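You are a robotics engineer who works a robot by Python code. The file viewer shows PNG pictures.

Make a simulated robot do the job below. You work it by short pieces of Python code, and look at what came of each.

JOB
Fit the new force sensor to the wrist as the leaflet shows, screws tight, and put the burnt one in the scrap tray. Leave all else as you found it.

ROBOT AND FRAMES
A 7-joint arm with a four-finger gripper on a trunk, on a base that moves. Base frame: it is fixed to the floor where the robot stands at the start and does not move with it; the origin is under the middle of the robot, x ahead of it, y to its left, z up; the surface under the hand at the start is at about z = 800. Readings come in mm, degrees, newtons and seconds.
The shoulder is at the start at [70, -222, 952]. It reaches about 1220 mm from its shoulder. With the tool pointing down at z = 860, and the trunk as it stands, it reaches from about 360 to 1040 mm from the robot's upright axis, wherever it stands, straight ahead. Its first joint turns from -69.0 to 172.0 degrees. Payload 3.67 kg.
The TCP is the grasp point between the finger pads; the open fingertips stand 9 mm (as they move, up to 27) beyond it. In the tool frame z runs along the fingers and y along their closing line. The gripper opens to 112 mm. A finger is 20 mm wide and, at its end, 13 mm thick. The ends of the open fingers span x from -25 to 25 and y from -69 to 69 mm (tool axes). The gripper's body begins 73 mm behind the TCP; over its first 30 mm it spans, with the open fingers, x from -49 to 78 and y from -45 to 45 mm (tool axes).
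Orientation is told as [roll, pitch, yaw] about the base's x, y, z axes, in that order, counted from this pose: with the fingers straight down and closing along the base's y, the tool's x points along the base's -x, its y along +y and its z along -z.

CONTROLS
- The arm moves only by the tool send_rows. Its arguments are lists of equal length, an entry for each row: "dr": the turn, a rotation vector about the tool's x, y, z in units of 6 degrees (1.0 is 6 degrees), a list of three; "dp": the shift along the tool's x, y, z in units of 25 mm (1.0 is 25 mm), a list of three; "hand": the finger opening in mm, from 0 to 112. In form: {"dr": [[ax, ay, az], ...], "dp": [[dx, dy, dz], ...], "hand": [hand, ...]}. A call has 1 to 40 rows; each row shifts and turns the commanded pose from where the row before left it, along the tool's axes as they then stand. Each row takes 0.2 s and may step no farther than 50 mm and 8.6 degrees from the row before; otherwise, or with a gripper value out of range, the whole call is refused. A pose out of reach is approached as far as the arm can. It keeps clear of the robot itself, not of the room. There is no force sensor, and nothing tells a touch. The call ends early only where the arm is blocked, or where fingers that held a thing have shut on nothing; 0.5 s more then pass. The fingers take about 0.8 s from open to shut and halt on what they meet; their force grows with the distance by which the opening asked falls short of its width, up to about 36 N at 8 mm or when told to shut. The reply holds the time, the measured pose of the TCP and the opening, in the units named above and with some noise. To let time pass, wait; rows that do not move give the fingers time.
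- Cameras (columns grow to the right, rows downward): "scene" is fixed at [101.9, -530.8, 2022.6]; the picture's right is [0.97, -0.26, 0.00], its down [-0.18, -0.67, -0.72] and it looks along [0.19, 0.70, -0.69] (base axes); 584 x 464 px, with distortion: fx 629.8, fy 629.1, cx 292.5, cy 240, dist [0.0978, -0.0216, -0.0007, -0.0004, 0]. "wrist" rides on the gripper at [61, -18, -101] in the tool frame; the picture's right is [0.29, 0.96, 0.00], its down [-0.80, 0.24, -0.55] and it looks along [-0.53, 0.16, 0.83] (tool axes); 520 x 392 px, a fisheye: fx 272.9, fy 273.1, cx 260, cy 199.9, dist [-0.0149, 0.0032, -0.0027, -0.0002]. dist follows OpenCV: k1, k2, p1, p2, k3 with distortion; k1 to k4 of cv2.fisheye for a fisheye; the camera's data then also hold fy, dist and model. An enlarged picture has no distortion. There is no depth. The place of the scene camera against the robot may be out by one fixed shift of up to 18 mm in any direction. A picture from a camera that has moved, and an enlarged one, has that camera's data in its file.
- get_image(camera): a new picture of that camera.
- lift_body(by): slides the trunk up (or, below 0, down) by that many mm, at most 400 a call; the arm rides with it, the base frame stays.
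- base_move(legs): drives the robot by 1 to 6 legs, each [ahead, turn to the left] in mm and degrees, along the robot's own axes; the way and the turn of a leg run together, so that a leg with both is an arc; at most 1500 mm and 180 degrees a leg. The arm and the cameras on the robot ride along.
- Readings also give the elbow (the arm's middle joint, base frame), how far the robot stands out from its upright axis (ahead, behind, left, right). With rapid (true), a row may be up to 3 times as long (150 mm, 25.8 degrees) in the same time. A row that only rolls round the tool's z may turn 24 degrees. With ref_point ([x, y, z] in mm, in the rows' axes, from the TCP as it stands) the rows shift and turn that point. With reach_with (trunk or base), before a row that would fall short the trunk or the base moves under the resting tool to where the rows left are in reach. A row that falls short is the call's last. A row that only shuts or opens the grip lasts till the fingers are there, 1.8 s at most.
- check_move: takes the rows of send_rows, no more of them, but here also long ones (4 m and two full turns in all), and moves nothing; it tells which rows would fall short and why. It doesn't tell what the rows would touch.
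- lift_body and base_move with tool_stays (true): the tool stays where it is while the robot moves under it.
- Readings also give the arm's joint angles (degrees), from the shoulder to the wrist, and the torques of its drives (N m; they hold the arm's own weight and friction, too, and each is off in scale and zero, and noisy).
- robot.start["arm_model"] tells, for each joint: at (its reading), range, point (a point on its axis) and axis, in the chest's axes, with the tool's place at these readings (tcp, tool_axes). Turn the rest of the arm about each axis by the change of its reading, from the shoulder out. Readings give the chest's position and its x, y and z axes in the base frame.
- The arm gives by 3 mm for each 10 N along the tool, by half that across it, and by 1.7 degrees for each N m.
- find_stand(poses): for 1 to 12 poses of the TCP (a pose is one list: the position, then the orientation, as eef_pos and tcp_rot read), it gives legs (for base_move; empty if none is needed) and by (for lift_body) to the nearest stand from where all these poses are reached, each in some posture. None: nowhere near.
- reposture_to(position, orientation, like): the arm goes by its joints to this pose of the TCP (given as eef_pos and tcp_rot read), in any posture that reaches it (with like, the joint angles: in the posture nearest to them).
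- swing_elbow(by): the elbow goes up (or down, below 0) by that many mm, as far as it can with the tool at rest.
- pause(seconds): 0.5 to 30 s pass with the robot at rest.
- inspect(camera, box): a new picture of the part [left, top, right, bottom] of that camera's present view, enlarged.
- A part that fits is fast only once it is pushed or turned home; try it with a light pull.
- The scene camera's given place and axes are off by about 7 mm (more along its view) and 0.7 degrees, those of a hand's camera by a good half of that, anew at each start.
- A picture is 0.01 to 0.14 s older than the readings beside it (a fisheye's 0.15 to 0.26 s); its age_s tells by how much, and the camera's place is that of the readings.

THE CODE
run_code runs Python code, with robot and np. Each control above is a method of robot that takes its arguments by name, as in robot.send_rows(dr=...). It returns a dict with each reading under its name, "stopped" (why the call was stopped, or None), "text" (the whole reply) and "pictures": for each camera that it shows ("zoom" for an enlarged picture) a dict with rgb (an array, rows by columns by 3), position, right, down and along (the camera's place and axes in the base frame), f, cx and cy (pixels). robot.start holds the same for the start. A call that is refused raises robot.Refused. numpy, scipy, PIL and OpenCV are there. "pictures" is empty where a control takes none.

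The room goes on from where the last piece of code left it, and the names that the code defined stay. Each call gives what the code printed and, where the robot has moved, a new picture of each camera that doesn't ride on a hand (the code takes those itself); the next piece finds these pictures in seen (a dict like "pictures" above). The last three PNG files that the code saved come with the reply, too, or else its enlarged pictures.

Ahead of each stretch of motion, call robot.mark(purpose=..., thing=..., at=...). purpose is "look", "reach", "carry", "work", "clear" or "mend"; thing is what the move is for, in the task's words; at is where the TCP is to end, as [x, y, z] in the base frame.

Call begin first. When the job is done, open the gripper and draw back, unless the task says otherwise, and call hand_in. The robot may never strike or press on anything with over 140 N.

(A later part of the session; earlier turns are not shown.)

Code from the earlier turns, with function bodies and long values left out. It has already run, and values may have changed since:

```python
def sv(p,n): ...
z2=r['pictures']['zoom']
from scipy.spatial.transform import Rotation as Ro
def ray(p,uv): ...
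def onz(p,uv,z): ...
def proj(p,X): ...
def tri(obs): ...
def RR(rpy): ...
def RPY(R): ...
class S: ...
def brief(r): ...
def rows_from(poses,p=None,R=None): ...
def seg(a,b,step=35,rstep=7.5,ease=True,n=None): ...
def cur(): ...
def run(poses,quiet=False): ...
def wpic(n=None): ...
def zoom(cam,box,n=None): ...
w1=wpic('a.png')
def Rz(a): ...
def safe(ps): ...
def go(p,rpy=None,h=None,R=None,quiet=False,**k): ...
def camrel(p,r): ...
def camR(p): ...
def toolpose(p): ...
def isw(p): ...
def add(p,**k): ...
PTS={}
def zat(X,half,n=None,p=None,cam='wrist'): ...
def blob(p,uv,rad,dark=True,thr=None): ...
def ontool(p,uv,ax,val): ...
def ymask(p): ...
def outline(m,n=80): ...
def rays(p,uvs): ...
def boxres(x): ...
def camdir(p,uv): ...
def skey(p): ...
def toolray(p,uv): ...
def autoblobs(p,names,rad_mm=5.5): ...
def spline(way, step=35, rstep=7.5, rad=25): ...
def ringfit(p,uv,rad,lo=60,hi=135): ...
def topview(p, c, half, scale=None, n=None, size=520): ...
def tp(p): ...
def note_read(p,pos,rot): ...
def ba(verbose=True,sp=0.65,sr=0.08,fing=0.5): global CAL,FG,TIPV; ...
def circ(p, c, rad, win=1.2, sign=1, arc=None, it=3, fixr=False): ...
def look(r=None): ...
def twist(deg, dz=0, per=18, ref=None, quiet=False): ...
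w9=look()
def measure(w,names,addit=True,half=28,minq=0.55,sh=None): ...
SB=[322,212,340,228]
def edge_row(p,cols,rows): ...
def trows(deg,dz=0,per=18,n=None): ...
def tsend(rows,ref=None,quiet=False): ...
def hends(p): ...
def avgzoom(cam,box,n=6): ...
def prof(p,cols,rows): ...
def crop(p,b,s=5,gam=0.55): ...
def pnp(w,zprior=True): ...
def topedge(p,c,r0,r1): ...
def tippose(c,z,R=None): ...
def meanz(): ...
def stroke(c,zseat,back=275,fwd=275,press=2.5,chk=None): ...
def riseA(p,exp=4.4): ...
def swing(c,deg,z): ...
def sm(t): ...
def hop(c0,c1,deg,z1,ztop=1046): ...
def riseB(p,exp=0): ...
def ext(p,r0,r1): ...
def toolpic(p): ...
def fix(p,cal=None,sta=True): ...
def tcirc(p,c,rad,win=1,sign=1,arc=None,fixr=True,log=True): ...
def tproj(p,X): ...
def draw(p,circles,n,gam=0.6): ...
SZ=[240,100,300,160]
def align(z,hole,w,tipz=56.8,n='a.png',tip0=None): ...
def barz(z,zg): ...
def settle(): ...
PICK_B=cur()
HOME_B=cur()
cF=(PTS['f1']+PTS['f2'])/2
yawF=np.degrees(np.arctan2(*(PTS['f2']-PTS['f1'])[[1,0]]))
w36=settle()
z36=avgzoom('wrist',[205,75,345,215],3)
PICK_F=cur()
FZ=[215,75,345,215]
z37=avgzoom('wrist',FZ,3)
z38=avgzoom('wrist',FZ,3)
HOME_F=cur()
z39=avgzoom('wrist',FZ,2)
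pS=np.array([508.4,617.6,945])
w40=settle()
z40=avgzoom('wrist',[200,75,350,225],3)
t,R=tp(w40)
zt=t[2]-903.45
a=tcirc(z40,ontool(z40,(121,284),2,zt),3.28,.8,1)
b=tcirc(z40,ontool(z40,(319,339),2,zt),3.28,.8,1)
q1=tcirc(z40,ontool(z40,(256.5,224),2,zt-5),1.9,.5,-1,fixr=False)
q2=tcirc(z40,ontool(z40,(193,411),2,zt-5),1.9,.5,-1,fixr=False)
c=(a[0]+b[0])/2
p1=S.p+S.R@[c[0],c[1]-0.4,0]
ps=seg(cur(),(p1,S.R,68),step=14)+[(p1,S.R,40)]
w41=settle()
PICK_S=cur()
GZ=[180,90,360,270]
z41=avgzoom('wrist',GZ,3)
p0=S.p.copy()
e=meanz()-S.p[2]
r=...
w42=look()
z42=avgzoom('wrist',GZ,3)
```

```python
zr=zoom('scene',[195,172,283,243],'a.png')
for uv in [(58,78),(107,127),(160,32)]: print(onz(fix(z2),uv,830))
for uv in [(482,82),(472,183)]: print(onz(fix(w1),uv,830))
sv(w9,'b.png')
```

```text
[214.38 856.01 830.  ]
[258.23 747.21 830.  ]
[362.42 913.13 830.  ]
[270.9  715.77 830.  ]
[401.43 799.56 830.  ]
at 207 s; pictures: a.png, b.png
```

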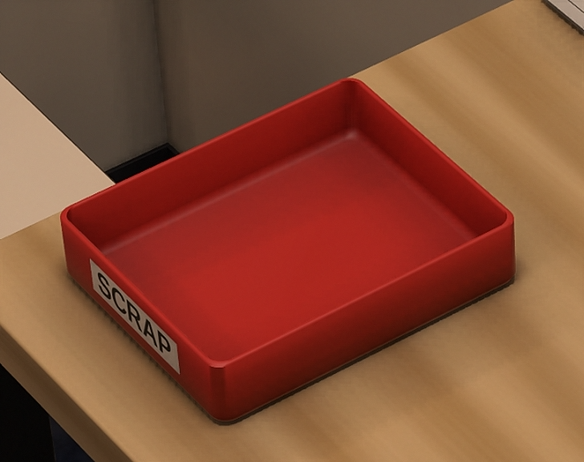

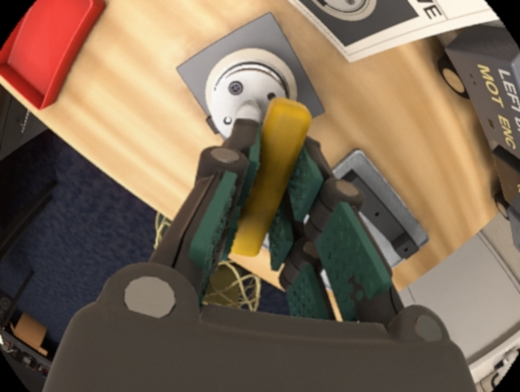

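```python
bt=onz(fix(zr),(221,425),800); print(bt)
for z in (828,832,836): print(z,onz(fix(zr),(219,369),z))
C=np.array([onz(fix(zr),uv,832) for uv in [(57,213),(353,74),(518,217),(219,371)]]); print(C,C.mean(0),np.linalg.norm(C-np.roll(C,1,0),axis=1),np.degrees(np.arctan2(*(C[1]-C[0])[[1,0]])))
cT=C.mean(0); RT_=RR([0,0,21.5])
ps=spline([([cT[0]+25,cT[1]-28,950],RT_,40),([cT[0],cT[1],875],RT_,40)],step=28,rad=40)
r=run(safe(ps))
w43=settle(); sv(w43,'a.png'); zoom('scene',[195,150,300,243],'b.png'); z43s=avgzoom('scene',[305,205,350,245],3); sv(z43s,'c.png')
```

```text
[260.54 739.19 800.  ]
828 [262.7  743.87 828.  ]
832 [262.18 739.58 832.  ]
836 [261.65 735.3  836.  ]
[[212.57 857.28 832.  ]
 [358.66 917.37 832.  ]
 [407.35 800.93 832.  ]
 [261.94 738.37 832.  ]] [310.13 828.49 832.  ] [128.75 157.97 126.21 158.3 ] 22.357845780885064
t 210.2 pos [307.5, 826.3, 873.0] rot [0.2, -0.2, 22.0] gap 56.7 stop None 
  q [107.3, -2.0, 77.0, 58.0, 111.6, 87.9, -89.3] 
  tq [56.6, 5.39, 14.39, -7.19, -0.44, -0.52, 0.51] elbow [461.1, 371.3, 1097.3] cmd [310.13 828.49 875.  ] [ 0.   0.  21.5]
pose [307.36 825.72 872.97] [ 0.24 -0.14 22.04] -cmd [-2.77 -2.77 -2.03] spread [0.32 0.53 0.04]
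at 211 s; pictures: scene, a.png, b.png, c.png
```

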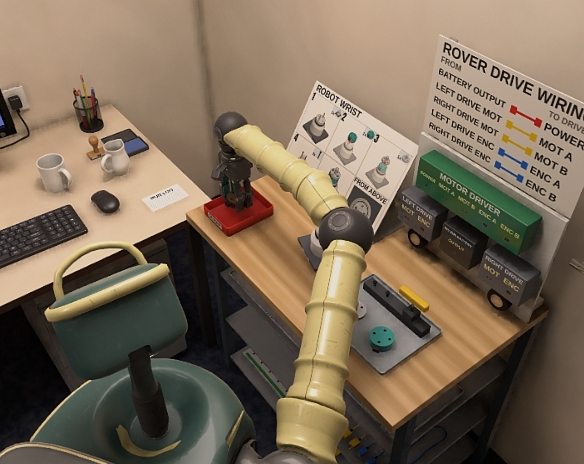

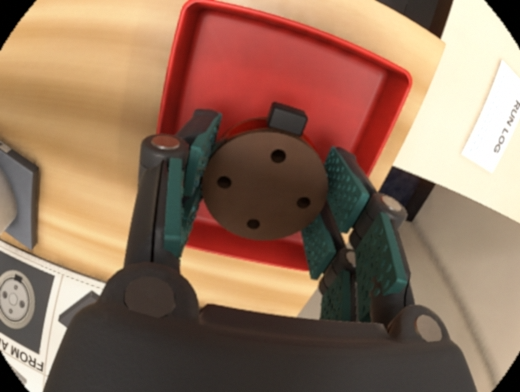

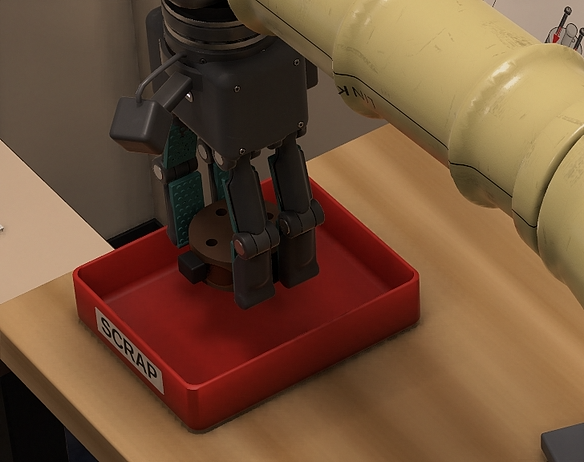

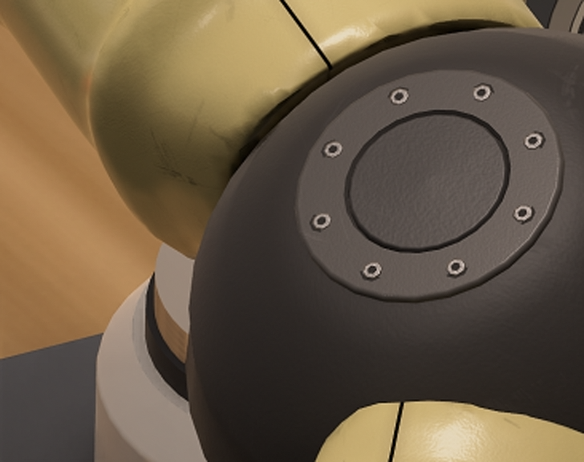

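```python
for uv in [(188,0),(413,75),(160,110),(368,180)]: print(ontool(w43,uv,2,41))
p1=S.p+[1,1.5,0]; p1[2]=833
r=run(safe(seg(cur(),(p1,S.R,40),step=14)+[(p1+[0,0,-3],S.R,40)])); e=meanz(); print(e)
robot.mark(purpose='clear',thing='burnt force sensor',at=[S.p[0],S.p[1],900])
run([(S.p,S.R,72)],quiet=True)
cN=np.mean([PTS[n] for n in ('n1','n2','n3','n4')],0); yawN=np.degrees(np.arctan2(*(PTS['n2']-PTS['n4'])[[1,0]])); print(cN,yawN)
RN=RR([0,0,yawN-0.4])
robot.mark(purpose='reach',thing='new force sensor',at=[cN[0],cN[1],830])
ps=spline([(S.p+[0,0,85],S.R,74),([400,590,965],RR([0,0,33]),76),([cN[0]-5,cN[1]+10,925],RN,76),([cN[0]-1,cN[1],866],RN,76)],step=34,rad=35)
r=run(safe(ps))
w44=settle(); z44=avgzoom('wrist',[200,75,350,225],3); sv(z44,'a.png'); zoom('scene',[195,172,283,243],'b.png'); z44s=avgzoom('scene',[305,205,350,245],3); sv(z44s,'c.png')
def disc(z,zt,c0=(0,0.4),yaw0=0,which=(0,1,2,3),rad=3.28):
    out={}
    for k in which:
        a=np.radians(90*k+yaw0); best=None
        for dx,dy in [(0,0),(1,0),(-1,0),(0,1),(0,-1),(1.3,1.3),(-1.3,1.3),(1.3,-1.3),(-1.3,-1.3)]:
            try: o=tcirc(z,[c0[0]+19*np.cos(a)+dx,c0[1]+19*np.sin(a)+dy,zt],rad,.9,1)
            except Exception: continue
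            if best is None or o[3]>best[3]: best=o
            if best[3]>0.9: break
        print(k,best[0],round(best[3],2)); out[k]=best[0]
    Pm=np.array([out[k][0]+1j*out[k][1] for k in which]); Q=np.array([19*1j**k for k in which])
    A=np.stack([np.ones(len(Q)),Q],1); s=np.linalg.lstsq(A,Pm,rcond=None)[0]
    print('centre',np.round(s[0],2),'ang',round(np.degrees(np.angle(s[1])),2),'scale',round(abs(s[1]),4)); return np.array([s[0].real,s[0].imag]),np.degrees(np.angle(s[1])),abs(s[1])
t,R=tp(w44); cc=R.T@(cN-t); print(cc); dN=disc(z44,cc[2],cc[:2]); dB=disc(z42,4.5)
```

```text
[ 75.22 -61.68  41.  ]
[77.37 64.13 41.  ]
[ 13.43 -63.35  41.  ]
[ 6.44 66.91 41.  ]
t 211.8 pos [309.4, 826.8, 828.8] rot [0.1, -0.2, 22.0] gap 56.7 stop None 
  q [104.9, -1.7, 75.8, 59.4, 110.2, 85.4, -88.6] 
  tq [55.86, 2.9, 14.63, -5.23, -0.22, -0.93, 0.6] elbow [469.0, 374.1, 1077.8] cmd [311.13 829.99 830.  ] [ 0.   0.  21.5]
829.3759492020315
[540.18 289.72 825.55] 47.845158027992404
t 218.2 pos [541.9, 288.0, 864.9] rot [0.0, -0.1, 47.7] gap 75.0 stop None 
  q [117.7, 66.3, 76.6, 129.0, 105.9, 92.6, -110.9] 
  tq [28.95, -13.33, 15.13, -4.71, -0.4, -0.48, 0.52] elbow [724.5, -156.7, 1056.1] cmd [539.18 289.72 866.  ] [ 0.    0.   47.45]
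pose [541.9  287.76 864.9 ] [ 0.   -0.11 47.7 ] -cmd [ 2.72 -1.96 -1.1 ] spread [0.14 0.43 0.04]
[-0.21  2.58 39.35]
0 [19.02  2.29 39.35] 0.87
1 [ 0.06 21.24 39.35] 0.47
2 [-18.83   2.38  39.35] 0.51
3 [  0.18 -16.52  39.35] 0.7
centre (0.11+2.35j) ang 0.01 scale 0.9949
0 [18.91  0.37  4.5 ] 0.85
1 [-0.04 19.34  4.5 ] 0.91
2 [-18.95   0.37   4.5 ] 0.87
3 [ -0.04 -18.61   4.5 ] 0.91
centre (-0.03+0.37j) ang -0.0 scale 0.9975
at 219 s; pictures: scene, a.png, b.png, c.png
```

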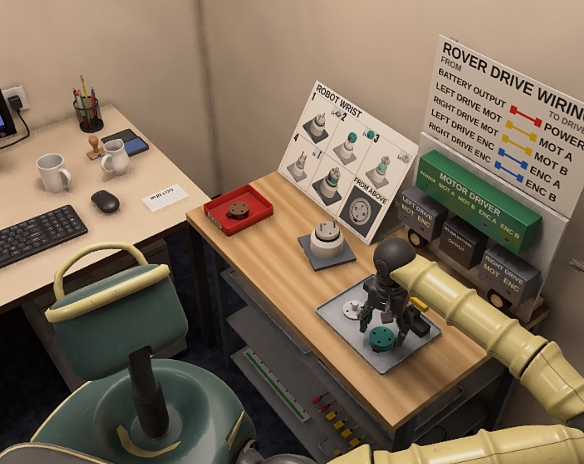

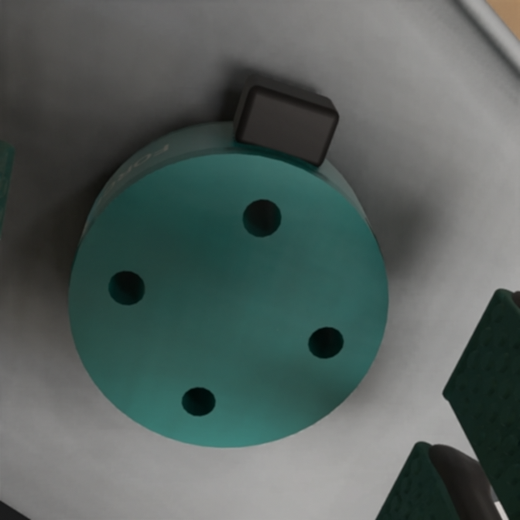

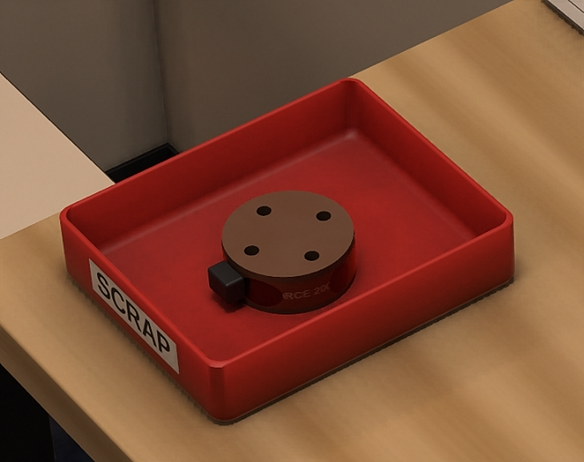

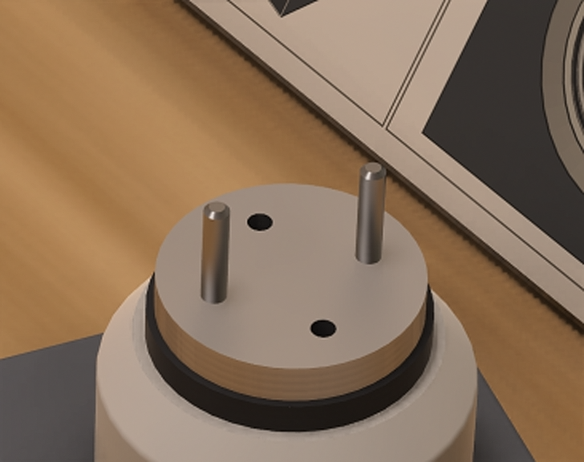

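```python
p1=S.p+S.R@[0.14,1.98,35.1]
r=run(safe(seg(cur(),(p1,S.R,67),step=14)+[(p1,S.R,40)]))
z45=avgzoom('wrist',GZ,3); dN=disc(z45,4.5)
robot.mark(purpose='carry',thing='new force sensor onto the wrist',at=list(map(float,PICK_S[0])))
ph=PICK_S[0]+[0,0,32]
ps=spline([(S.p+[0,0,60],S.R,40),([515,500,965],RR([0,0,15]),40),(ph+[0,0,25],PICK_S[1],40),(ph,PICK_S[1],40)],step=28,rad=25)
r=run(safe(ps))
w46=settle(); z46=avgzoom('wrist',GZ,3); sv(z46,'a.png'); dN=disc(z46,4.5); z46s=avgzoom('scene',[305,205,350,245],3); sv(z46s,'c.png')
z46b=avgzoom('wrist',[170,10,390,200],3); sv(z46b,'b.png')
```

```text
t 220.3 pos [539.8, 290.7, 831.6] rot [0.1, -0.1, 47.7] gap 56.7 stop None 
  q [114.5, 66.7, 75.8, 130.0, 102.7, 90.3, -110.4] 
  tq [28.34, -11.03, 14.67, -3.05, -0.3, -0.44, 0.44] elbow [725.3, -149.5, 1041.7] cmd [537.62 290.95 830.9 ] [ 0.    0.   47.45]
0 [19.7   0.02  4.5 ] 0.64
1 [ 1.15 18.82  4.5 ] 0.57
2 [-17.63   0.14   4.5 ] 0.63
3 [  1.2 -18.7   4.5] 0.53
centre (1.1+0.07j) ang -0.05 scale 0.9849
t 224.7 pos [507.3, 617.2, 939.7] rot [-0.1, -0.2, 5.2] gap 56.7 stop None 
  q [115.5, 28.9, 76.1, 87.8, 111.9, 90.0, -73.9] 
  tq [51.23, -2.44, 18.41, -7.46, -0.19, -0.38, 0.41] elbow [650.4, 159.8, 1146.6] cmd [508.11 618.32 940.  ] [0.   0.   4.58]
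pose [507.53 616.57 939.91] [-0.03 -0.2   5.17] -cmd [-0.58 -1.74 -0.09] spread [0.4  0.54 0.26]
0 [19.78 -0.08  4.5 ] 0.66
1 [ 1.09 18.75  4.5 ] 0.53
2 [-17.56   0.17   4.5 ] 0.63
3 [  1.16 -18.63   4.5 ] 0.58
centre (1.12+0.05j) ang -0.14 scale 0.9832
at 225 s; pictures: scene, a.png, c.png, b.png
```

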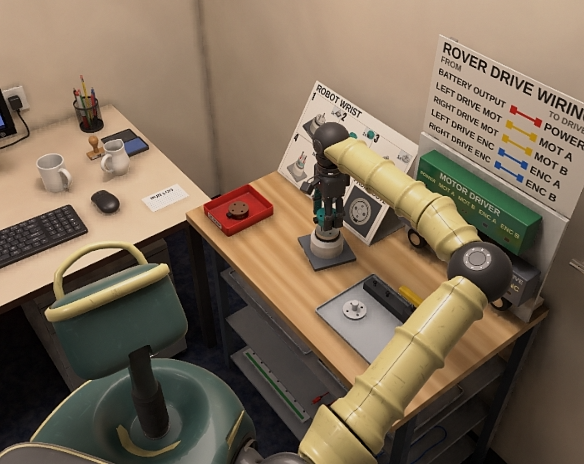

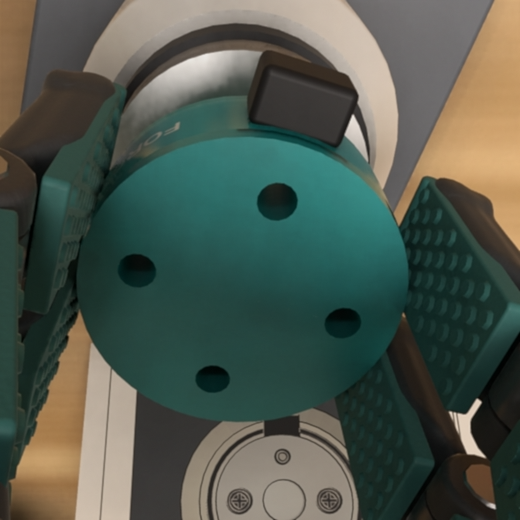

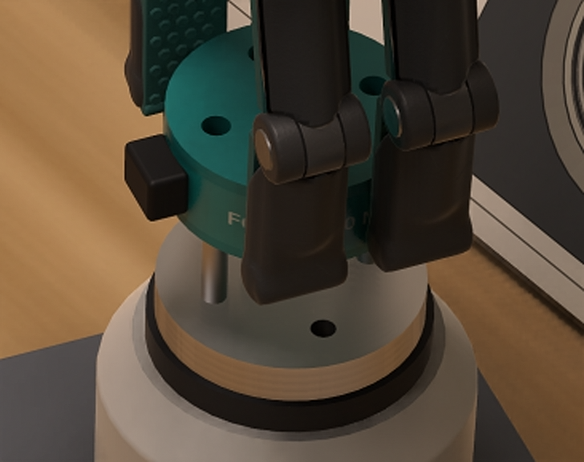

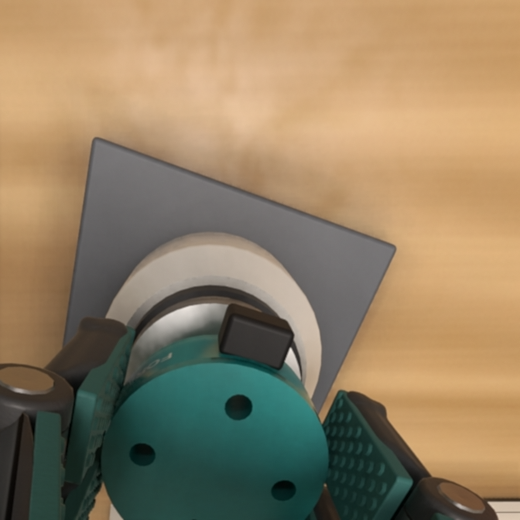

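```python
def standc(z,w,zw,rad,sign,arc,c0=(0,0.5),win=1.2,fixr=True):
    t,R=tp(w); o=tcirc(z,[c0[0],c0[1],t[2]-zw],rad,win,sign,arc=arc,fixr=fixr); return o
for nm,z,w in (('z40',z40,w40),('z36',z36,w36),('z46',z46b,w46),('z42',z42,w42),('z41',z41,w41)):
    t,R=tp(w); out=[]
    for zw,rads,sg in ((811,(40,41,42,43),-1),(865,(31,32,33),1)):
        L=[]
        for rad in rads:
            try: L.append(standc(z,w,zw,rad,sg,(-95,70),fixr=False))
            except Exception: pass
        o=max(L,key=lambda o:o[3]); out.append((o[0],round(o[1],2),round(o[3],2)))
    print(nm,out,R.T@[0,0,-100.])
print(blob(z46s,(216,125),24),blob(z44s,(323,328),22))
hp=tri([(fix(z46s),tuple(blob(z46s,(216,125),24)[0])),(fix(z46),tuple(tproj(z46,[19.78,-0.08,4.5])[0]))]); print(hp,PTS['f1'])
print(proj(fix(z46s),[PTS['f1']+[0,0,-30],PTS['f1']+[0,0,-3],PTS['f1']+[0,0,22.6]]))
```

```text
z40 [(array([-12.21,   5.56, 132.71]), np.float64(52.77), 0.46), (array([ 0.62,  0.95, 78.71]), np.float64(32.6), 0.58)] [  0.16  -0.01 100.  ]
z36 [(array([-12.13,   5.14, 158.81]), np.float64(51.82), 0.52), (array([ -0.25,   0.96, 104.81]), np.float64(32.63), 0.53)] [  0.14   0.26 100.  ]
z46 [(array([-14.06,   4.91, 128.91]), np.float64(53.23), 0.55), (array([-0.64,  0.43, 74.91]), np.float64(33.0), 0.58)] [  0.34   0.05 100.  ]
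z42 [(array([  1.37,  -0.81, 138.86]), np.float64(42.9), 0.32), (array([ 0.32,  0.13, 84.86]), np.float64(32.65), 0.67)] [  0.08  -0.05 100.  ]
z41 [(array([ 1.15,  0.11, 96.5 ]), np.float64(39.3), 0.28), (array([ 0.82,  0.47, 42.5 ]), np.float64(32.38), 0.48)] [  0.19   0.08 100.  ]
(array([215.62, 125.33]), array([19.08, 29.11])) (array([322.75, 328.14]), array([16.79, 24.61]))
(array([488.34, 615.11, 933.55]), [0.1914664944325353, 0.1914664944327473]) [489.05 615.36 911.43]
[[212.66 294.58]
 [215.99 206.96]
 [219.21 122.  ]]
at 225 s; pictures: none, as the robot has not moved
```

```python
Rn=RR([0,0.1,4.3]); p0=S.p+[0.7,0.2,0]
r=run([(p0+[0,0,-d],Rn,40) for d in (0.5,2,3.5,5,7,10)]); e=meanz()-S.p[2]; print(e)
z47=avgzoom('wrist',GZ,3); dN2=disc(z47,4.5)
if e<2.3 and abs(dN2[2]-dN[2])<0.006:
    r=run(seg(cur(),([p0[0],p0[1],912],Rn,40),step=7)+[(np.array([p0[0],p0[1],z]),Rn,40) for z in (909,906.5)])
w48=settle(); z48=avgzoom('wrist',GZ,3); disc(z48,4.5); sv(z48,'a.png'); sv(avgzoom('scene',[305,205,350,245],3),'b.png')
```

```text
t 226.7 pos [508.0, 617.6, 928.1] rot [0.0, -0.2, 4.6] gap 56.7 stop None 
  q [115.0, 29.0, 75.8, 88.2, 111.5, 89.3, -73.3] 
  tq [50.84, -3.47, 18.17, -5.89, 0.09, -0.57, 0.52] elbow [648.6, 159.7, 1143.5] cmd [508.81 618.52 930.  ] [0.  0.1 4.3]
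-1.3467646657024943
0 [19.74 -0.07  4.5 ] 0.53
1 [ 1.11 18.76  4.5 ] 0.62
2 [-17.53   0.19   4.5 ] 0.49
3 [  1.18 -18.63   4.5 ] 0.56
centre (1.13+0.06j) ang -0.14 scale 0.9824
t 228.1 pos [508.7, 616.3, 909.2] rot [0.1, -0.2, 4.7] gap 56.7 stop None 
  q [114.0, 29.3, 75.1, 89.1, 110.6, 87.9, -73.0] 
  tq [44.33, -4.93, 14.58, -3.83, 0.15, -1.07, 0.6] elbow [656.0, 159.9, 1132.5] cmd [508.81 618.52 906.5 ] [0.  0.1 4.3]
pose [508.09 616.2  909.86] [ 0.16 -0.2   4.71] -cmd [-0.72 -2.32  3.36] spread [0.61 0.1  0.66]
0 [19.67  0.09  4.5 ] 0.61
1 [ 1.02 18.75  4.5 ] 0.54
2 [-17.55   0.22   4.5 ] 0.51
3 [  0.93 -18.6    4.5 ] 0.63
centre (1.02+0.12j) ang -0.16 scale 0.9811
at 229 s; pictures: scene, a.png, b.png
```

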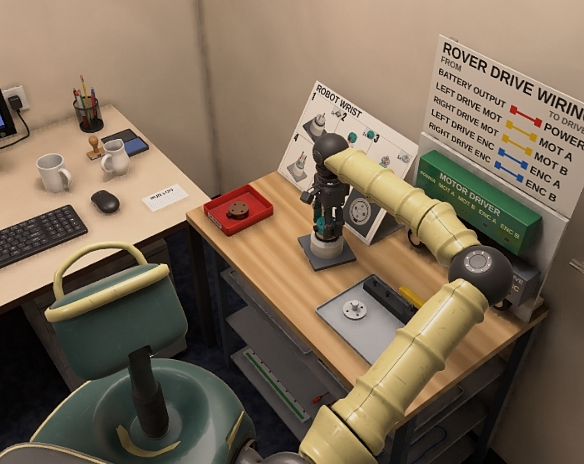

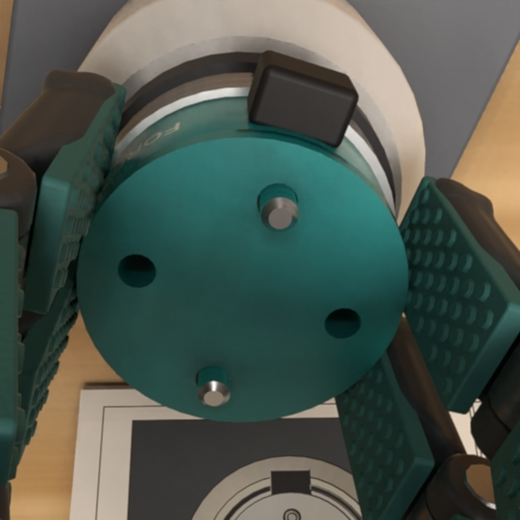

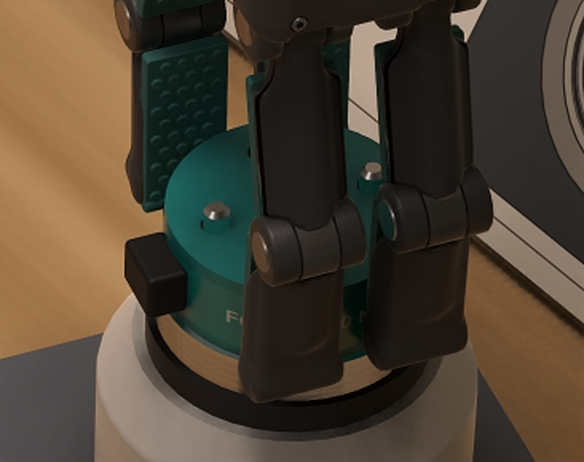

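```python
robot.mark(purpose='clear',thing='new force sensor',at=[S.p[0],S.p[1],960])
run([(S.p+[0,0,2],S.R,40),(S.p+[0,0,2],S.R,74)],quiet=True)
robot.mark(purpose='reach',thing='flange',at=[508,394,846])
ps=spline([(S.p+[0,0,58],S.R,74),([508,500,962],HOME_F[1],50),([508,396,915],HOME_F[1],32),([507.5,394,874],HOME_F[1],32)],step=28,rad=20)
r=run(safe(ps))
w49=settle(); z49=avgzoom('wrist',[205,75,345,215],3); sv(z49,'a.png'); z49s=avgzoom('scene',[305,205,350,245],3); sv(z49s,'b.png')
t,R=tp(w49); zt=t[2]-811.5; print(zt); cc=R.T@(np.array([509.3,393.3,811.5])-t); print(cc); dF=disc(z49,zt,cc[:2],which=(0,1))
```

```text
t 233.2 pos [508.9, 391.8, 872.4] rot [0.0, -0.4, 5.2] gap 31.0 stop None 
  q [118.5, 52.4, 73.6, 120.5, 107.7, 87.3, -64.8] 
  tq [36.59, -10.41, 16.28, -5.9, -0.23, -0.42, 0.46] elbow [720.3, -41.2, 1106.3] cmd [507.5 394.  874. ] [0.   0.   4.58]
pose [508.36 391.47 872.04] [-0.05 -0.32  5.16] -cmd [ 0.86 -2.53 -1.96] spread [0.49 0.33 0.42]
60.53992592639213
[-0.76  1.78 60.54]
0 [17.51  2.23 60.54] 0.91
1 [-1.94 20.3  60.54] 0.76
centre (-1.25+1.53j) ang 2.13 scale 0.9882
at 234 s; pictures: scene, a.png, b.png
```

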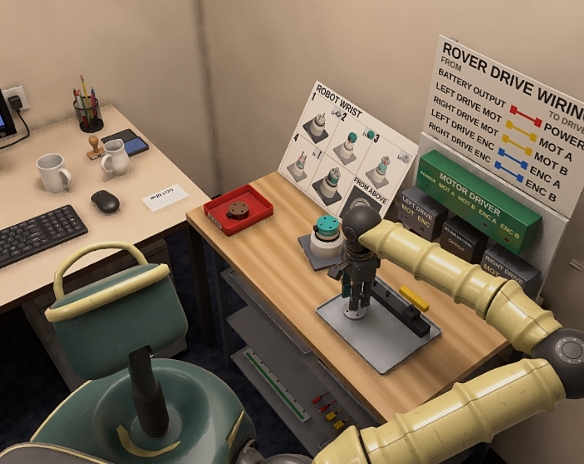

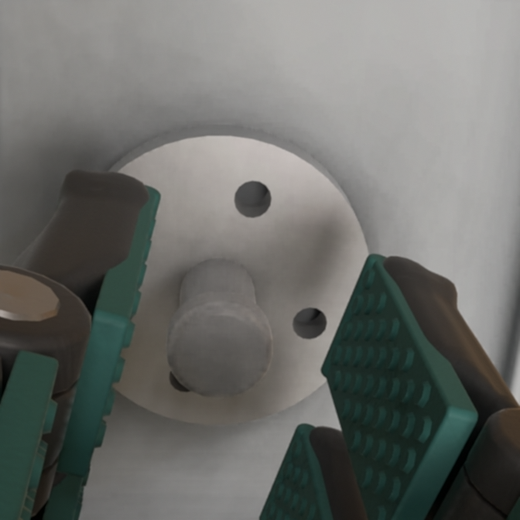

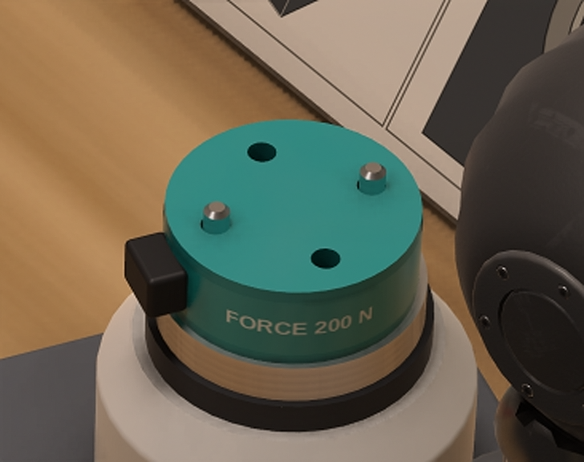

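```python
print(tcirc(z49,[-1.85,1.75,62],29,1,-1,arc=(-55,60)))
Rg=S.R@Rz(2.1); p1=S.p+S.R@[-1.8,1.35,0]; p1[2]=846.5
r=run(safe(seg(cur(),(p1,Rg,26),step=12)+[(p1,Rg,0)]))
z50=avgzoom('wrist',FZ,3)
def fl(z):
    a=tcirc(z,ontool(z,(238,242),2,35),3.28,1.2,1,fixr=False); k=tcirc(z,[0,0.4,12],8.95,1.0,0,arc=(110,250)); rim=tcirc(z,[0,0.4,35],29,1.0,0,arc=(-40,45))
    print('hole',a[0],round(a[1],2),round(a[3],2),'knob',k[0],round(k[3],2),'rim',rim[0],round(rim[3],2)); return a[0]
fl(z38); fl(z39); fl(z50)
robot.mark(purpose='carry',thing='flange onto the new force sensor',at=list(map(float,PICK_F[0])))
ph=np.array([508.7,618.0,954.5]); Rn=RR([0,0.05,4.35])
ps=spline([(S.p+[0,0,60],S.R,0),([508,530,985],Rn,0),(ph+[0,0,22],Rn,0),(ph,Rn,0)],step=28,rad=22)
r=run(safe(ps))
w51=settle(); z51=avgzoom('wrist',FZ,3); sv(z51,'a.png'); fl(z51); z51s=avgzoom('scene',[305,205,350,245],3); sv(z51s,'b.png')
```

```text
(array([-1.83,  1.73, 62.  ]), np.float64(29.0), (np.float64(216.91287683810134), np.float64(293.2374465059487)), 0.9151138716356108)
t 235.1 pos [509.6, 391.7, 846.0] rot [-0.1, -0.1, 3.0] gap 13.7 stop None 
  q [117.1, 52.4, 72.0, 121.0, 105.8, 85.3, -62.6] 
  tq [36.66, -9.66, 16.29, -4.84, -0.32, -0.51, 0.56] elbow [719.8, -36.9, 1102.3] cmd [509.19 395.49 846.5 ] [0.   0.   2.48]
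hole [18.41  1.21 35.  ] 3.27 0.88 knob [-1.37  1.18 12.  ] 0.49 rim [-0.5   0.76 35.  ] 0.84
hole [18.43  1.22 35.  ] 3.28 1.0 knob [-0.07  0.69 12.  ] 0.34 rim [-0.49  0.71 35.  ] 0.83
hole [18.52  0.6  35.  ] 3.26 1.0 knob [-1.34  1.03 12.  ] 0.57 rim [-0.49  0.6  35.  ] 0.83
t 238.5 pos [507.6, 616.3, 953.8] rot [-0.3, -0.2, 4.6] gap 13.7 stop None 
  q [116.0, 28.7, 76.8, 86.9, 112.4, 91.5, -73.6] 
  tq [49.89, -4.01, 16.86, -7.26, -0.42, -0.5, 0.39] elbow [646.5, 155.0, 1150.9] cmd [508.7 618.  954.5] [0.   0.05 4.35]
pose [507.89 616.18 954.34] [-0.24 -0.21  4.56] -cmd [-0.81 -1.82 -0.16] spread [0.35 0.17 0.65]
hole [18.44  0.85 35.  ] 3.24 0.87 knob [-1.35  0.91 12.  ] 0.53 rim [-0.54  0.46 35.  ] 0.79
at 239 s; pictures: scene, a.png, b.png
```

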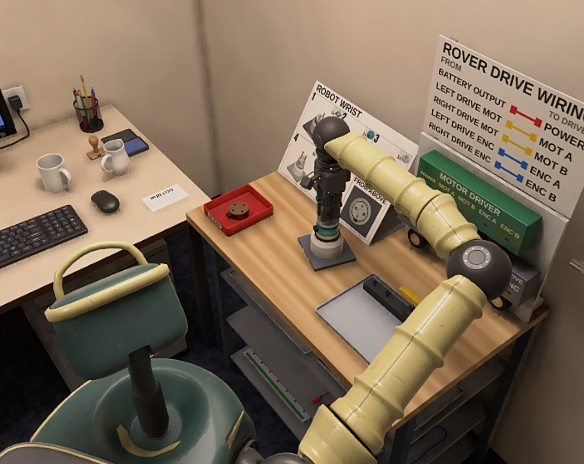

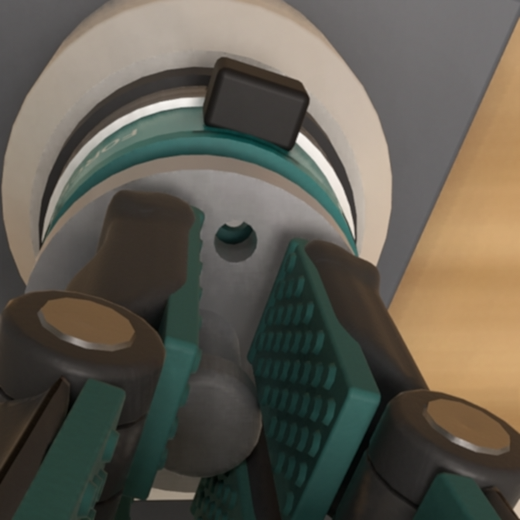

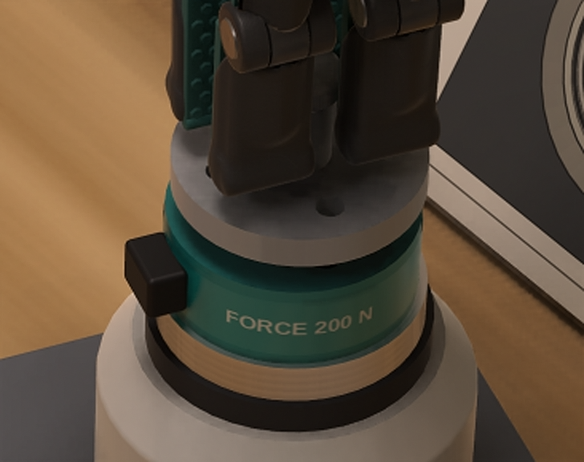

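```python
zz=avgzoom('wrist',[250,108,298,156],4)
hh=tcirc(zz,[18.44,0.85,35],3.26,0.6,1,fixr=False); pp=tcirc(zz,[18.5,1,45.8],1.85,0.9,-1,arc=(120,215)); print(hh[0],hh[3],pp[0],pp[3])
draw(zz,[(hh[0],3.26,(255,0,0)),(pp[0],1.85,(255,255,0))],'b.png')
t,R=tp(w51); print(R.T@(PTS['f1']-[0,0,3]-t),R.T@(PTS['f2']-[0,0,3]-t))
print(tcirc(z37,[18.5,1,38],1.85,0.9,-1,arc=(90,250)))
print(tcirc(z51,[-0.3,0.9,50.9],29,0.8,0,arc=(-75,-18)))
```

```text
[18.45  0.86 35.  ] 0.8669410150891632 [19.04  0.98 45.8 ] 0.9857142857142858
[19.01  0.87 45.83] [-18.98   1.15  45.95]
(array([18.93,  1.37, 38.  ]), np.float64(1.85), (np.float64(238.32391243959358), np.float64(232.92658440181097)), 0.6056338028169014)
(array([ 0.51,  0.89, 50.9 ]), np.float64(29.0), (np.float64(198.6826400391037), np.float64(304.5253407643652)), 0.8149882903981264)
at 239 s; pictures: b.png
```

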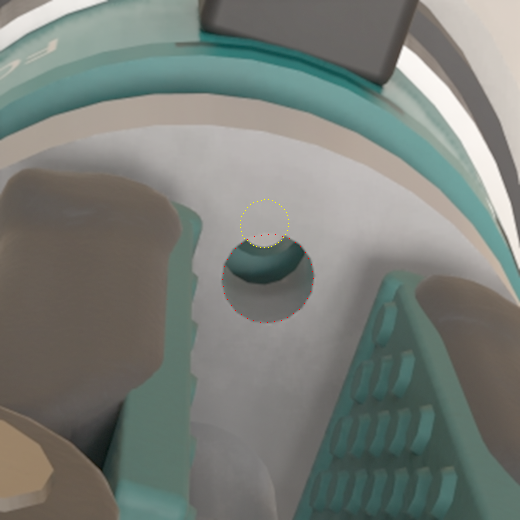

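```python
Rn=S.R@Rz(-1.0); p0=S.p+S.R@[0.3,0.45,0]
r=run([(p0+[0,0,-d],Rn,0) for d in (0.5,1.5,3,5,7,9,10.5)])
w52=settle(); z52=avgzoom('wrist',FZ,3); sv(z52,'a.png'); fl(z52); z52s=avgzoom('scene',[305,205,350,245],3); sv(z52s,'b.png')
```

```text
t 240.6 pos [508.0, 617.0, 946.7] rot [-0.1, -0.5, 5.9] gap 13.7 stop None 
  q [115.6, 28.8, 76.7, 87.4, 111.9, 90.9, -74.5] 
  tq [45.41, -4.06, 15.03, -3.57, 0.71, 0.21, 0.62] elbow [650.3, 158.3, 1145.5] cmd [508.37 618.43 944.  ] [0.   0.05 5.35]
pose [507.95 616.96 946.45] [-0.05 -0.44  5.87] -cmd [-0.41 -1.47  2.45] spread [0.05 0.04 0.25]
hole [18.49  0.88 35.  ] 3.26 1.0 knob [-1.36  0.96 12.  ] 0.55 rim [-0.51  0.47 35.  ] 0.83
at 241 s; pictures: scene, a.png, b.png
```

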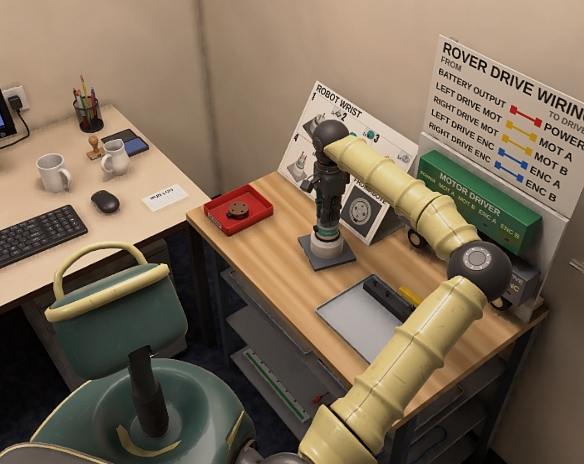

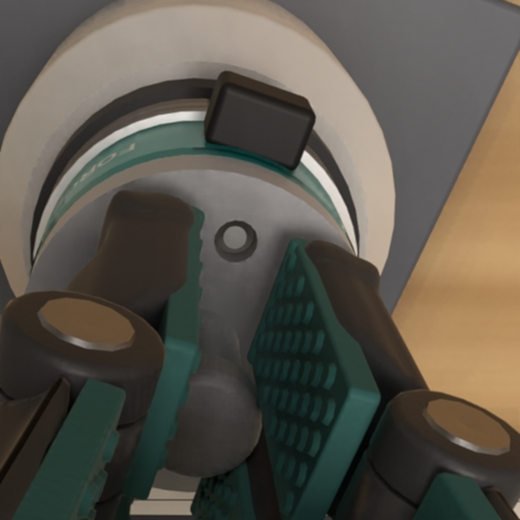

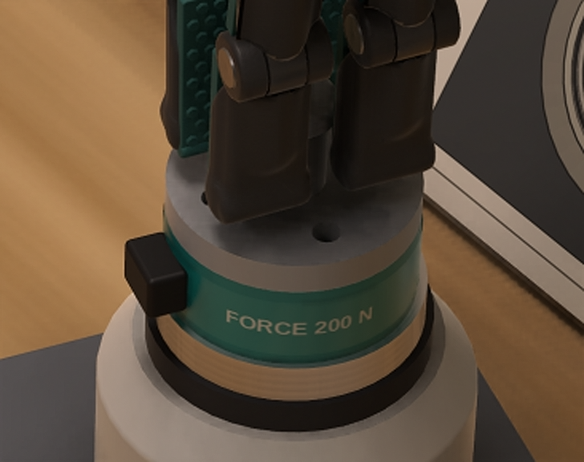

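```python
robot.mark(purpose='clear',thing='flange',at=[S.p[0],S.p[1],985])
run([(S.p+[0,0,2],S.R,0),(S.p+[0,0,2],S.R,32)],quiet=True)
robot.mark(purpose='reach',thing='second screw',at=list(map(float,HOME_B[0])))
ps=spline([(S.p+[0,0,45],S.R,32),(HOME_B[0]+[-6,12,105],RR([0,0,60]),20),(HOME_B[0]+[0,0,50],HOME_B[1],19),(HOME_B[0]+[0,0,14],HOME_B[1],19)],step=28,rad=20)
r=run(safe(ps))
w53=settle(); z53=avgzoom('wrist',SZ,5); z53s=avgzoom('scene',SB,3); sv(z53s,'b.png')
def head(z,zt,c0=(15.7,0.45)):
    L=[]
    for dx in (-2,-1,0,1,2):
        for dy in (-2,-1,0,1,2):
            try: L.append(tcirc(z,[c0[0]+dx,c0[1]+dy,zt],5.36,0.8,1,arc=(85,235)))
            except Exception: pass
    return max(L,key=lambda o:o[3])
t,R=tp(w53); zt=t[2]-840.5; o=head(z53,zt); print(zt,o,R.T@(PTS['h2']-t)); draw(z53,[(o[0],5.36,(255,0,0)),(o[0]+[0,0,3],5.36,(0,255,0))],'a.png'); zoom('scene',[370,275,410,310],'c.png')
```

```text
t 245.7 pos [601.1, 414.4, 874.4] rot [-0.4, -0.2, 64.6] gap 18.9 stop None 
  q [112.1, 54.9, 78.9, 110.6, 103.9, 92.3, -134.9] 
  tq [38.08, -9.63, 17.25, -4.78, -0.39, -0.49, 0.49] elbow [729.8, -49.8, 1070.3] cmd [601.8  414.64 875.  ] [ 0.   0.  64.5]
pose [601.76 413.29 873.89] [-0.31 -0.22 64.67] -cmd [-0.04 -1.35 -1.11] spread [0.57 1.16 0.46]
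33.39176580201911 (array([14.67, -0.01, 33.39]), np.float64(5.36), (np.float64(269.3719978940524), np.float64(349.8105840397594)), 0.971830985915493) [14.46 -0.84 46.51]
at 246 s; pictures: scene, b.png, a.png, c.png
```

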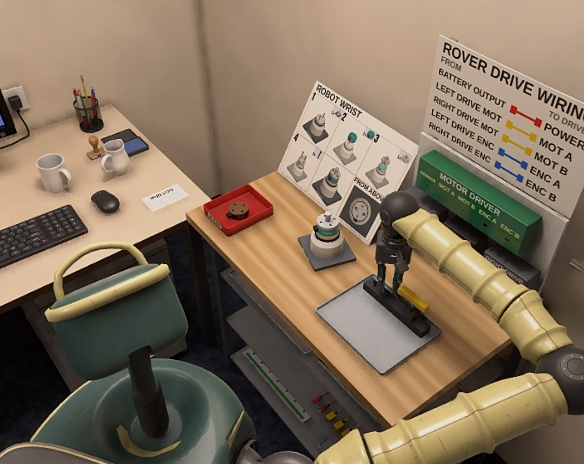

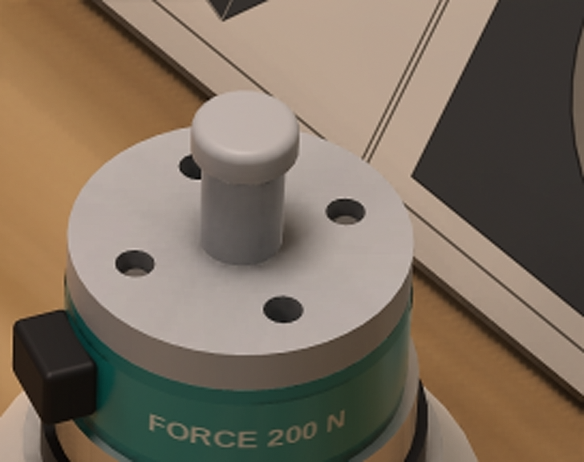

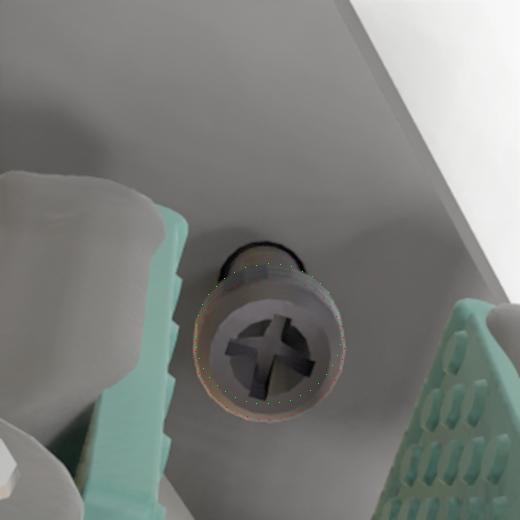

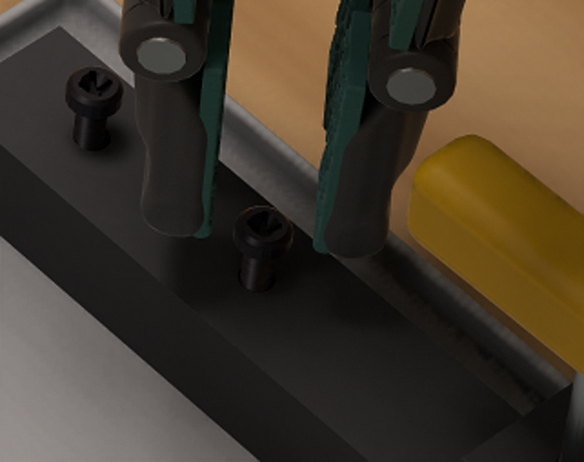

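```python
print(tcirc(z53,[14.5,0,46.5],3.52,0.7,1,arc=(-80,45)))
p1=S.p+S.R@[o[0][0]-16.0,o[0][1]-0.45,0]; p1[2]=861.7
r=run(seg(cur(),(p1,S.R,19),step=7)+[(p1,S.R,0)])
z54=avgzoom('wrist',SZ,4); print(head(z54,21,(16,0.45)))
robot.mark(purpose='carry',thing='second screw into the wrist',at=list(map(float,PICK_B[0])))
ph=PICK_B[0].copy(); ph[2]=974
ps=seg(cur(),(S.p+[0,0,30],S.R,0),step=11,ease=False); c_=cur(); S.p=ps[-1][0]
ps+=spline([(S.p+[0,0,80],S.R,0),([540,560,1025],RR([0,0,82]),0),(ph+[0,0,45],PICK_B[1],0),(ph,PICK_B[1],0)],step=26,rad=18); S.p=c_[0]
r=run(safe(ps))
w55=settle(); z55=avgzoom('wrist',SZ,5)
oh=head(z55,21,(16,0.45)); t,R=tp(w55); zt=t[2]-911.45; print(oh,zt)
ot=tcirc(z55,[oh[0][0],oh[0][1],56.8],3,1.2,0,arc=(-80,60)); print(ot)
hB=cF+Rz(yawF)@[0,19,0]; hA=cF+Rz(yawF)@[0,-19,0]; print(R.T@(hB-t))
draw(z55,[(oh[0],5.35,(255,0,0)),(ot[0],3,(255,255,0)),(R.T@(hB-t),3.27,(0,255,0))],'a.png'); z55s=avgzoom('scene',[314,200,346,226],3); sv(z55s,'b.png')
```

```text
(array([14.81, -0.11, 46.5 ]), np.float64(3.52), (np.float64(262.1978334464291), np.float64(286.0108266720213)), 1.0)
t 247.6 pos [603.1, 413.5, 861.4] rot [-0.3, -0.2, 64.6] gap 10.8 stop None 
  q [110.7, 55.1, 79.2, 110.7, 102.8, 91.8, -134.9] 
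  tq [39.14, -8.67, 17.79, -3.59, -0.33, -0.42, 0.52] elbow [730.6, -47.8, 1061.1] cmd [602.79 415.64 861.7 ] [ 0.   0.  64.5]
(array([16.45,  0.83, 21.  ]), np.float64(5.36), (np.float64(297.14070221559314), np.float64(397.08427046502675)), 0.6036945812807882)
t 252.5 pos [503.5, 652.7, 972.6] rot [-0.1, -0.1, 94.7] gap 10.8 stop None 
  q [110.9, 25.3, 85.3, 80.5, 107.8, 97.3, -164.1] 
  tq [52.28, -1.98, 17.21, -5.27, -0.25, -0.42, 0.43] elbow [638.5, 196.3, 1120.4] cmd [505.36 653.58 974.  ] [ 0.   0.  94.3]
pose [503.27 652.83 973.17] [-0.04 -0.1  94.73] -cmd [-2.1  -0.75 -0.83] spread [0.35 0.18 0.42]
(array([15.92,  0.48, 21.  ]), np.float64(5.36), (np.float64(289.57795815827205), np.float64(402.83384125359925)), 0.6024725274725274) 61.72440745220126
(array([16.19,  1.05, 56.8 ]), np.float64(3.0), (np.float64(276.30719681494793), np.float64(231.63016716595632)), 0.515018315018315)
[17.19 -1.62 61.7 ]
at 253 s; pictures: scene, a.png, b.png
```

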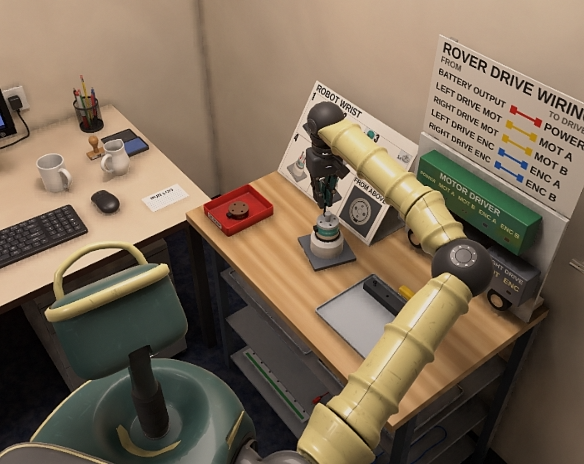

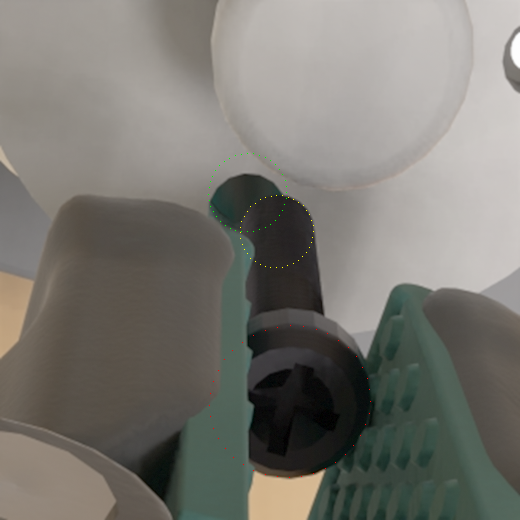

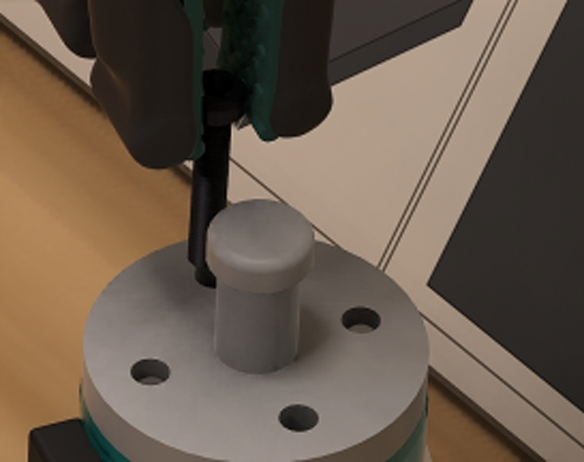

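```python
ho=tcirc(z55,ontool(z55,(248,211),2,zt),3.27,0.6,1,arc=(-105,35)); print(ho)
ot=tcirc(z55,ot[0],3,0.5,1,arc=(-5,80)); print(ot)
tipv=np.array([ot[0][0],ot[0][1],58]); tgt=S.p+S.R@(ho[0]-[0,0,1.8])
Rn=S.R@Ro.from_rotvec([0.7,-0.15,0],degrees=True).as_matrix(); p1=tgt-Rn@tipv
r=run(seg(cur(),(p1,Rn,0),n=3))
w56=settle(); z56=avgzoom('wrist',[252,108,290,146],6); t,R=tp(w56); zt=(R.T@(hB-t))[2]; print(R.T@(hB-t))
ho=tcirc(z56,[tipv[0],tipv[1],zt],3.27,0.9,1,arc=(-100,70)); print(ho)
draw(z56,[(ot[0],3,(255,255,0)),(ho[0],3.27,(0,255,0))],'a.png'); sv(avgzoom('scene',[314,200,346,226],3),'b.png')
```

```text
(array([15.55, -1.11, 61.72]), np.float64(3.27), (np.float64(247.07631188579364), np.float64(213.04979940829924)), 0.9714285714285714)
(array([16.17,  1.09, 56.8 ]), np.float64(3.0), (np.float64(276.6258370611105), np.float64(232.05280942045852)), 0.9577464788732394)
t 254.0 pos [505.6, 653.0, 971.5] rot [-1.0, -0.2, 94.8] gap 10.8 stop None 
  q [111.0, 25.3, 85.0, 80.7, 107.1, 97.1, -164.1] 
  tq [51.24, -1.2, 16.97, -4.94, -0.39, -0.38, 0.47] elbow [637.5, 195.4, 1126.2] cmd [506.81 654.15 972.13] [-0.7  -0.15 94.3 ]
pose [505.18 652.11 971.31] [-0.88 -0.13 94.79] -cmd [-1.63 -2.04 -0.82] spread [0.56 0.8  0.33]
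[16.36  1.12 59.81]
(array([15.61,  1.44, 59.81]), np.float64(3.27), (np.float64(270.4833674002557), np.float64(245.62160788880942)), 0.9154929577464789)
at 254 s; pictures: scene, a.png, b.png
```

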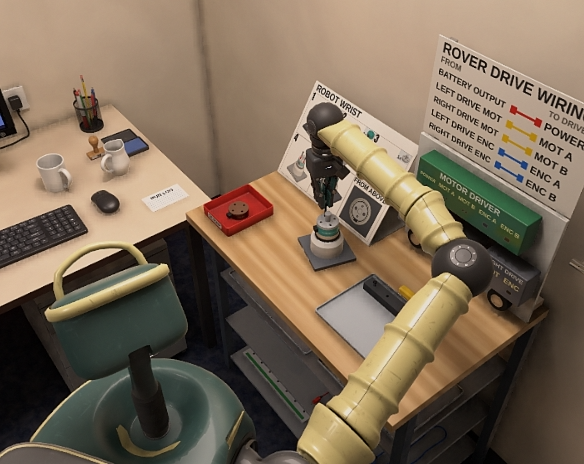

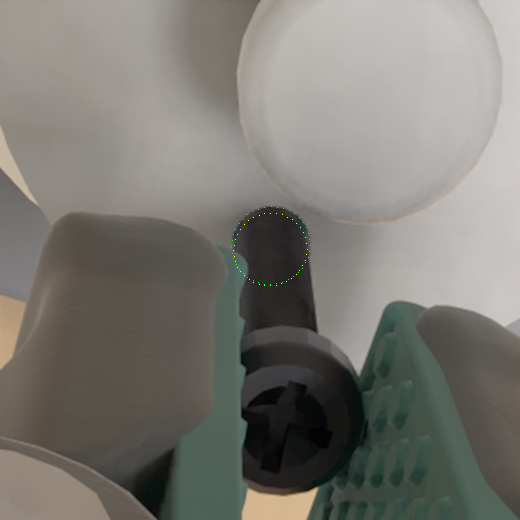

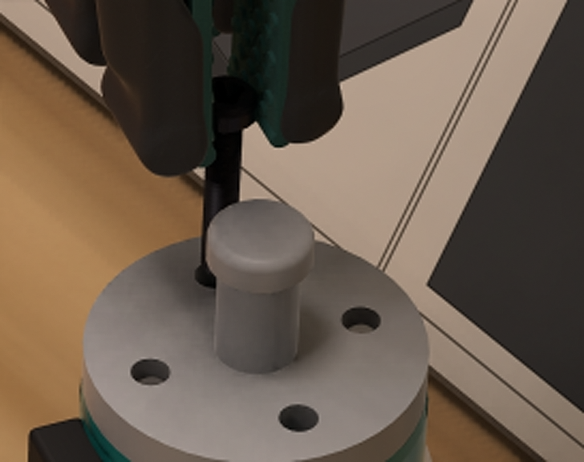

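```python
p0=S.p+S.R@[-0.5,0.3,0]
r=run([(p0+[0,0,-d],S.R,0) for d in (0.3,1.3,2.5,4,6)])
w57=settle(); z57=avgzoom('wrist',SZ,5); oh2=head(z57,21,(16,0.45)); print(oh2[0]-oh[0]); draw(z57,[(oh[0],5.35,(255,0,0)),(ot[0],3,(255,255,0))],'a.png'); sv(avgzoom('scene',[314,200,346,226],3),'b.png')
```

```text
t 255.7 pos [505.5, 652.9, 965.6] rot [-0.8, -0.1, 94.9] gap 10.8 stop None 
  q [110.7, 25.4, 84.8, 80.9, 107.0, 96.8, -164.1] 
  tq [52.57, -1.18, 17.13, -4.94, -0.4, -0.52, 0.53] elbow [637.3, 194.8, 1121.5] cmd [506.47 654.63 966.12] [-0.7  -0.15 94.3 ]
pose [505.37 652.25 965.49] [-0.71 -0.11 94.81] -cmd [-1.1  -2.38 -0.63] spread [0.13 0.65 0.11]
[-0.01 -0.01  0.  ]
at 256 s; pictures: scene, a.png, b.png
```

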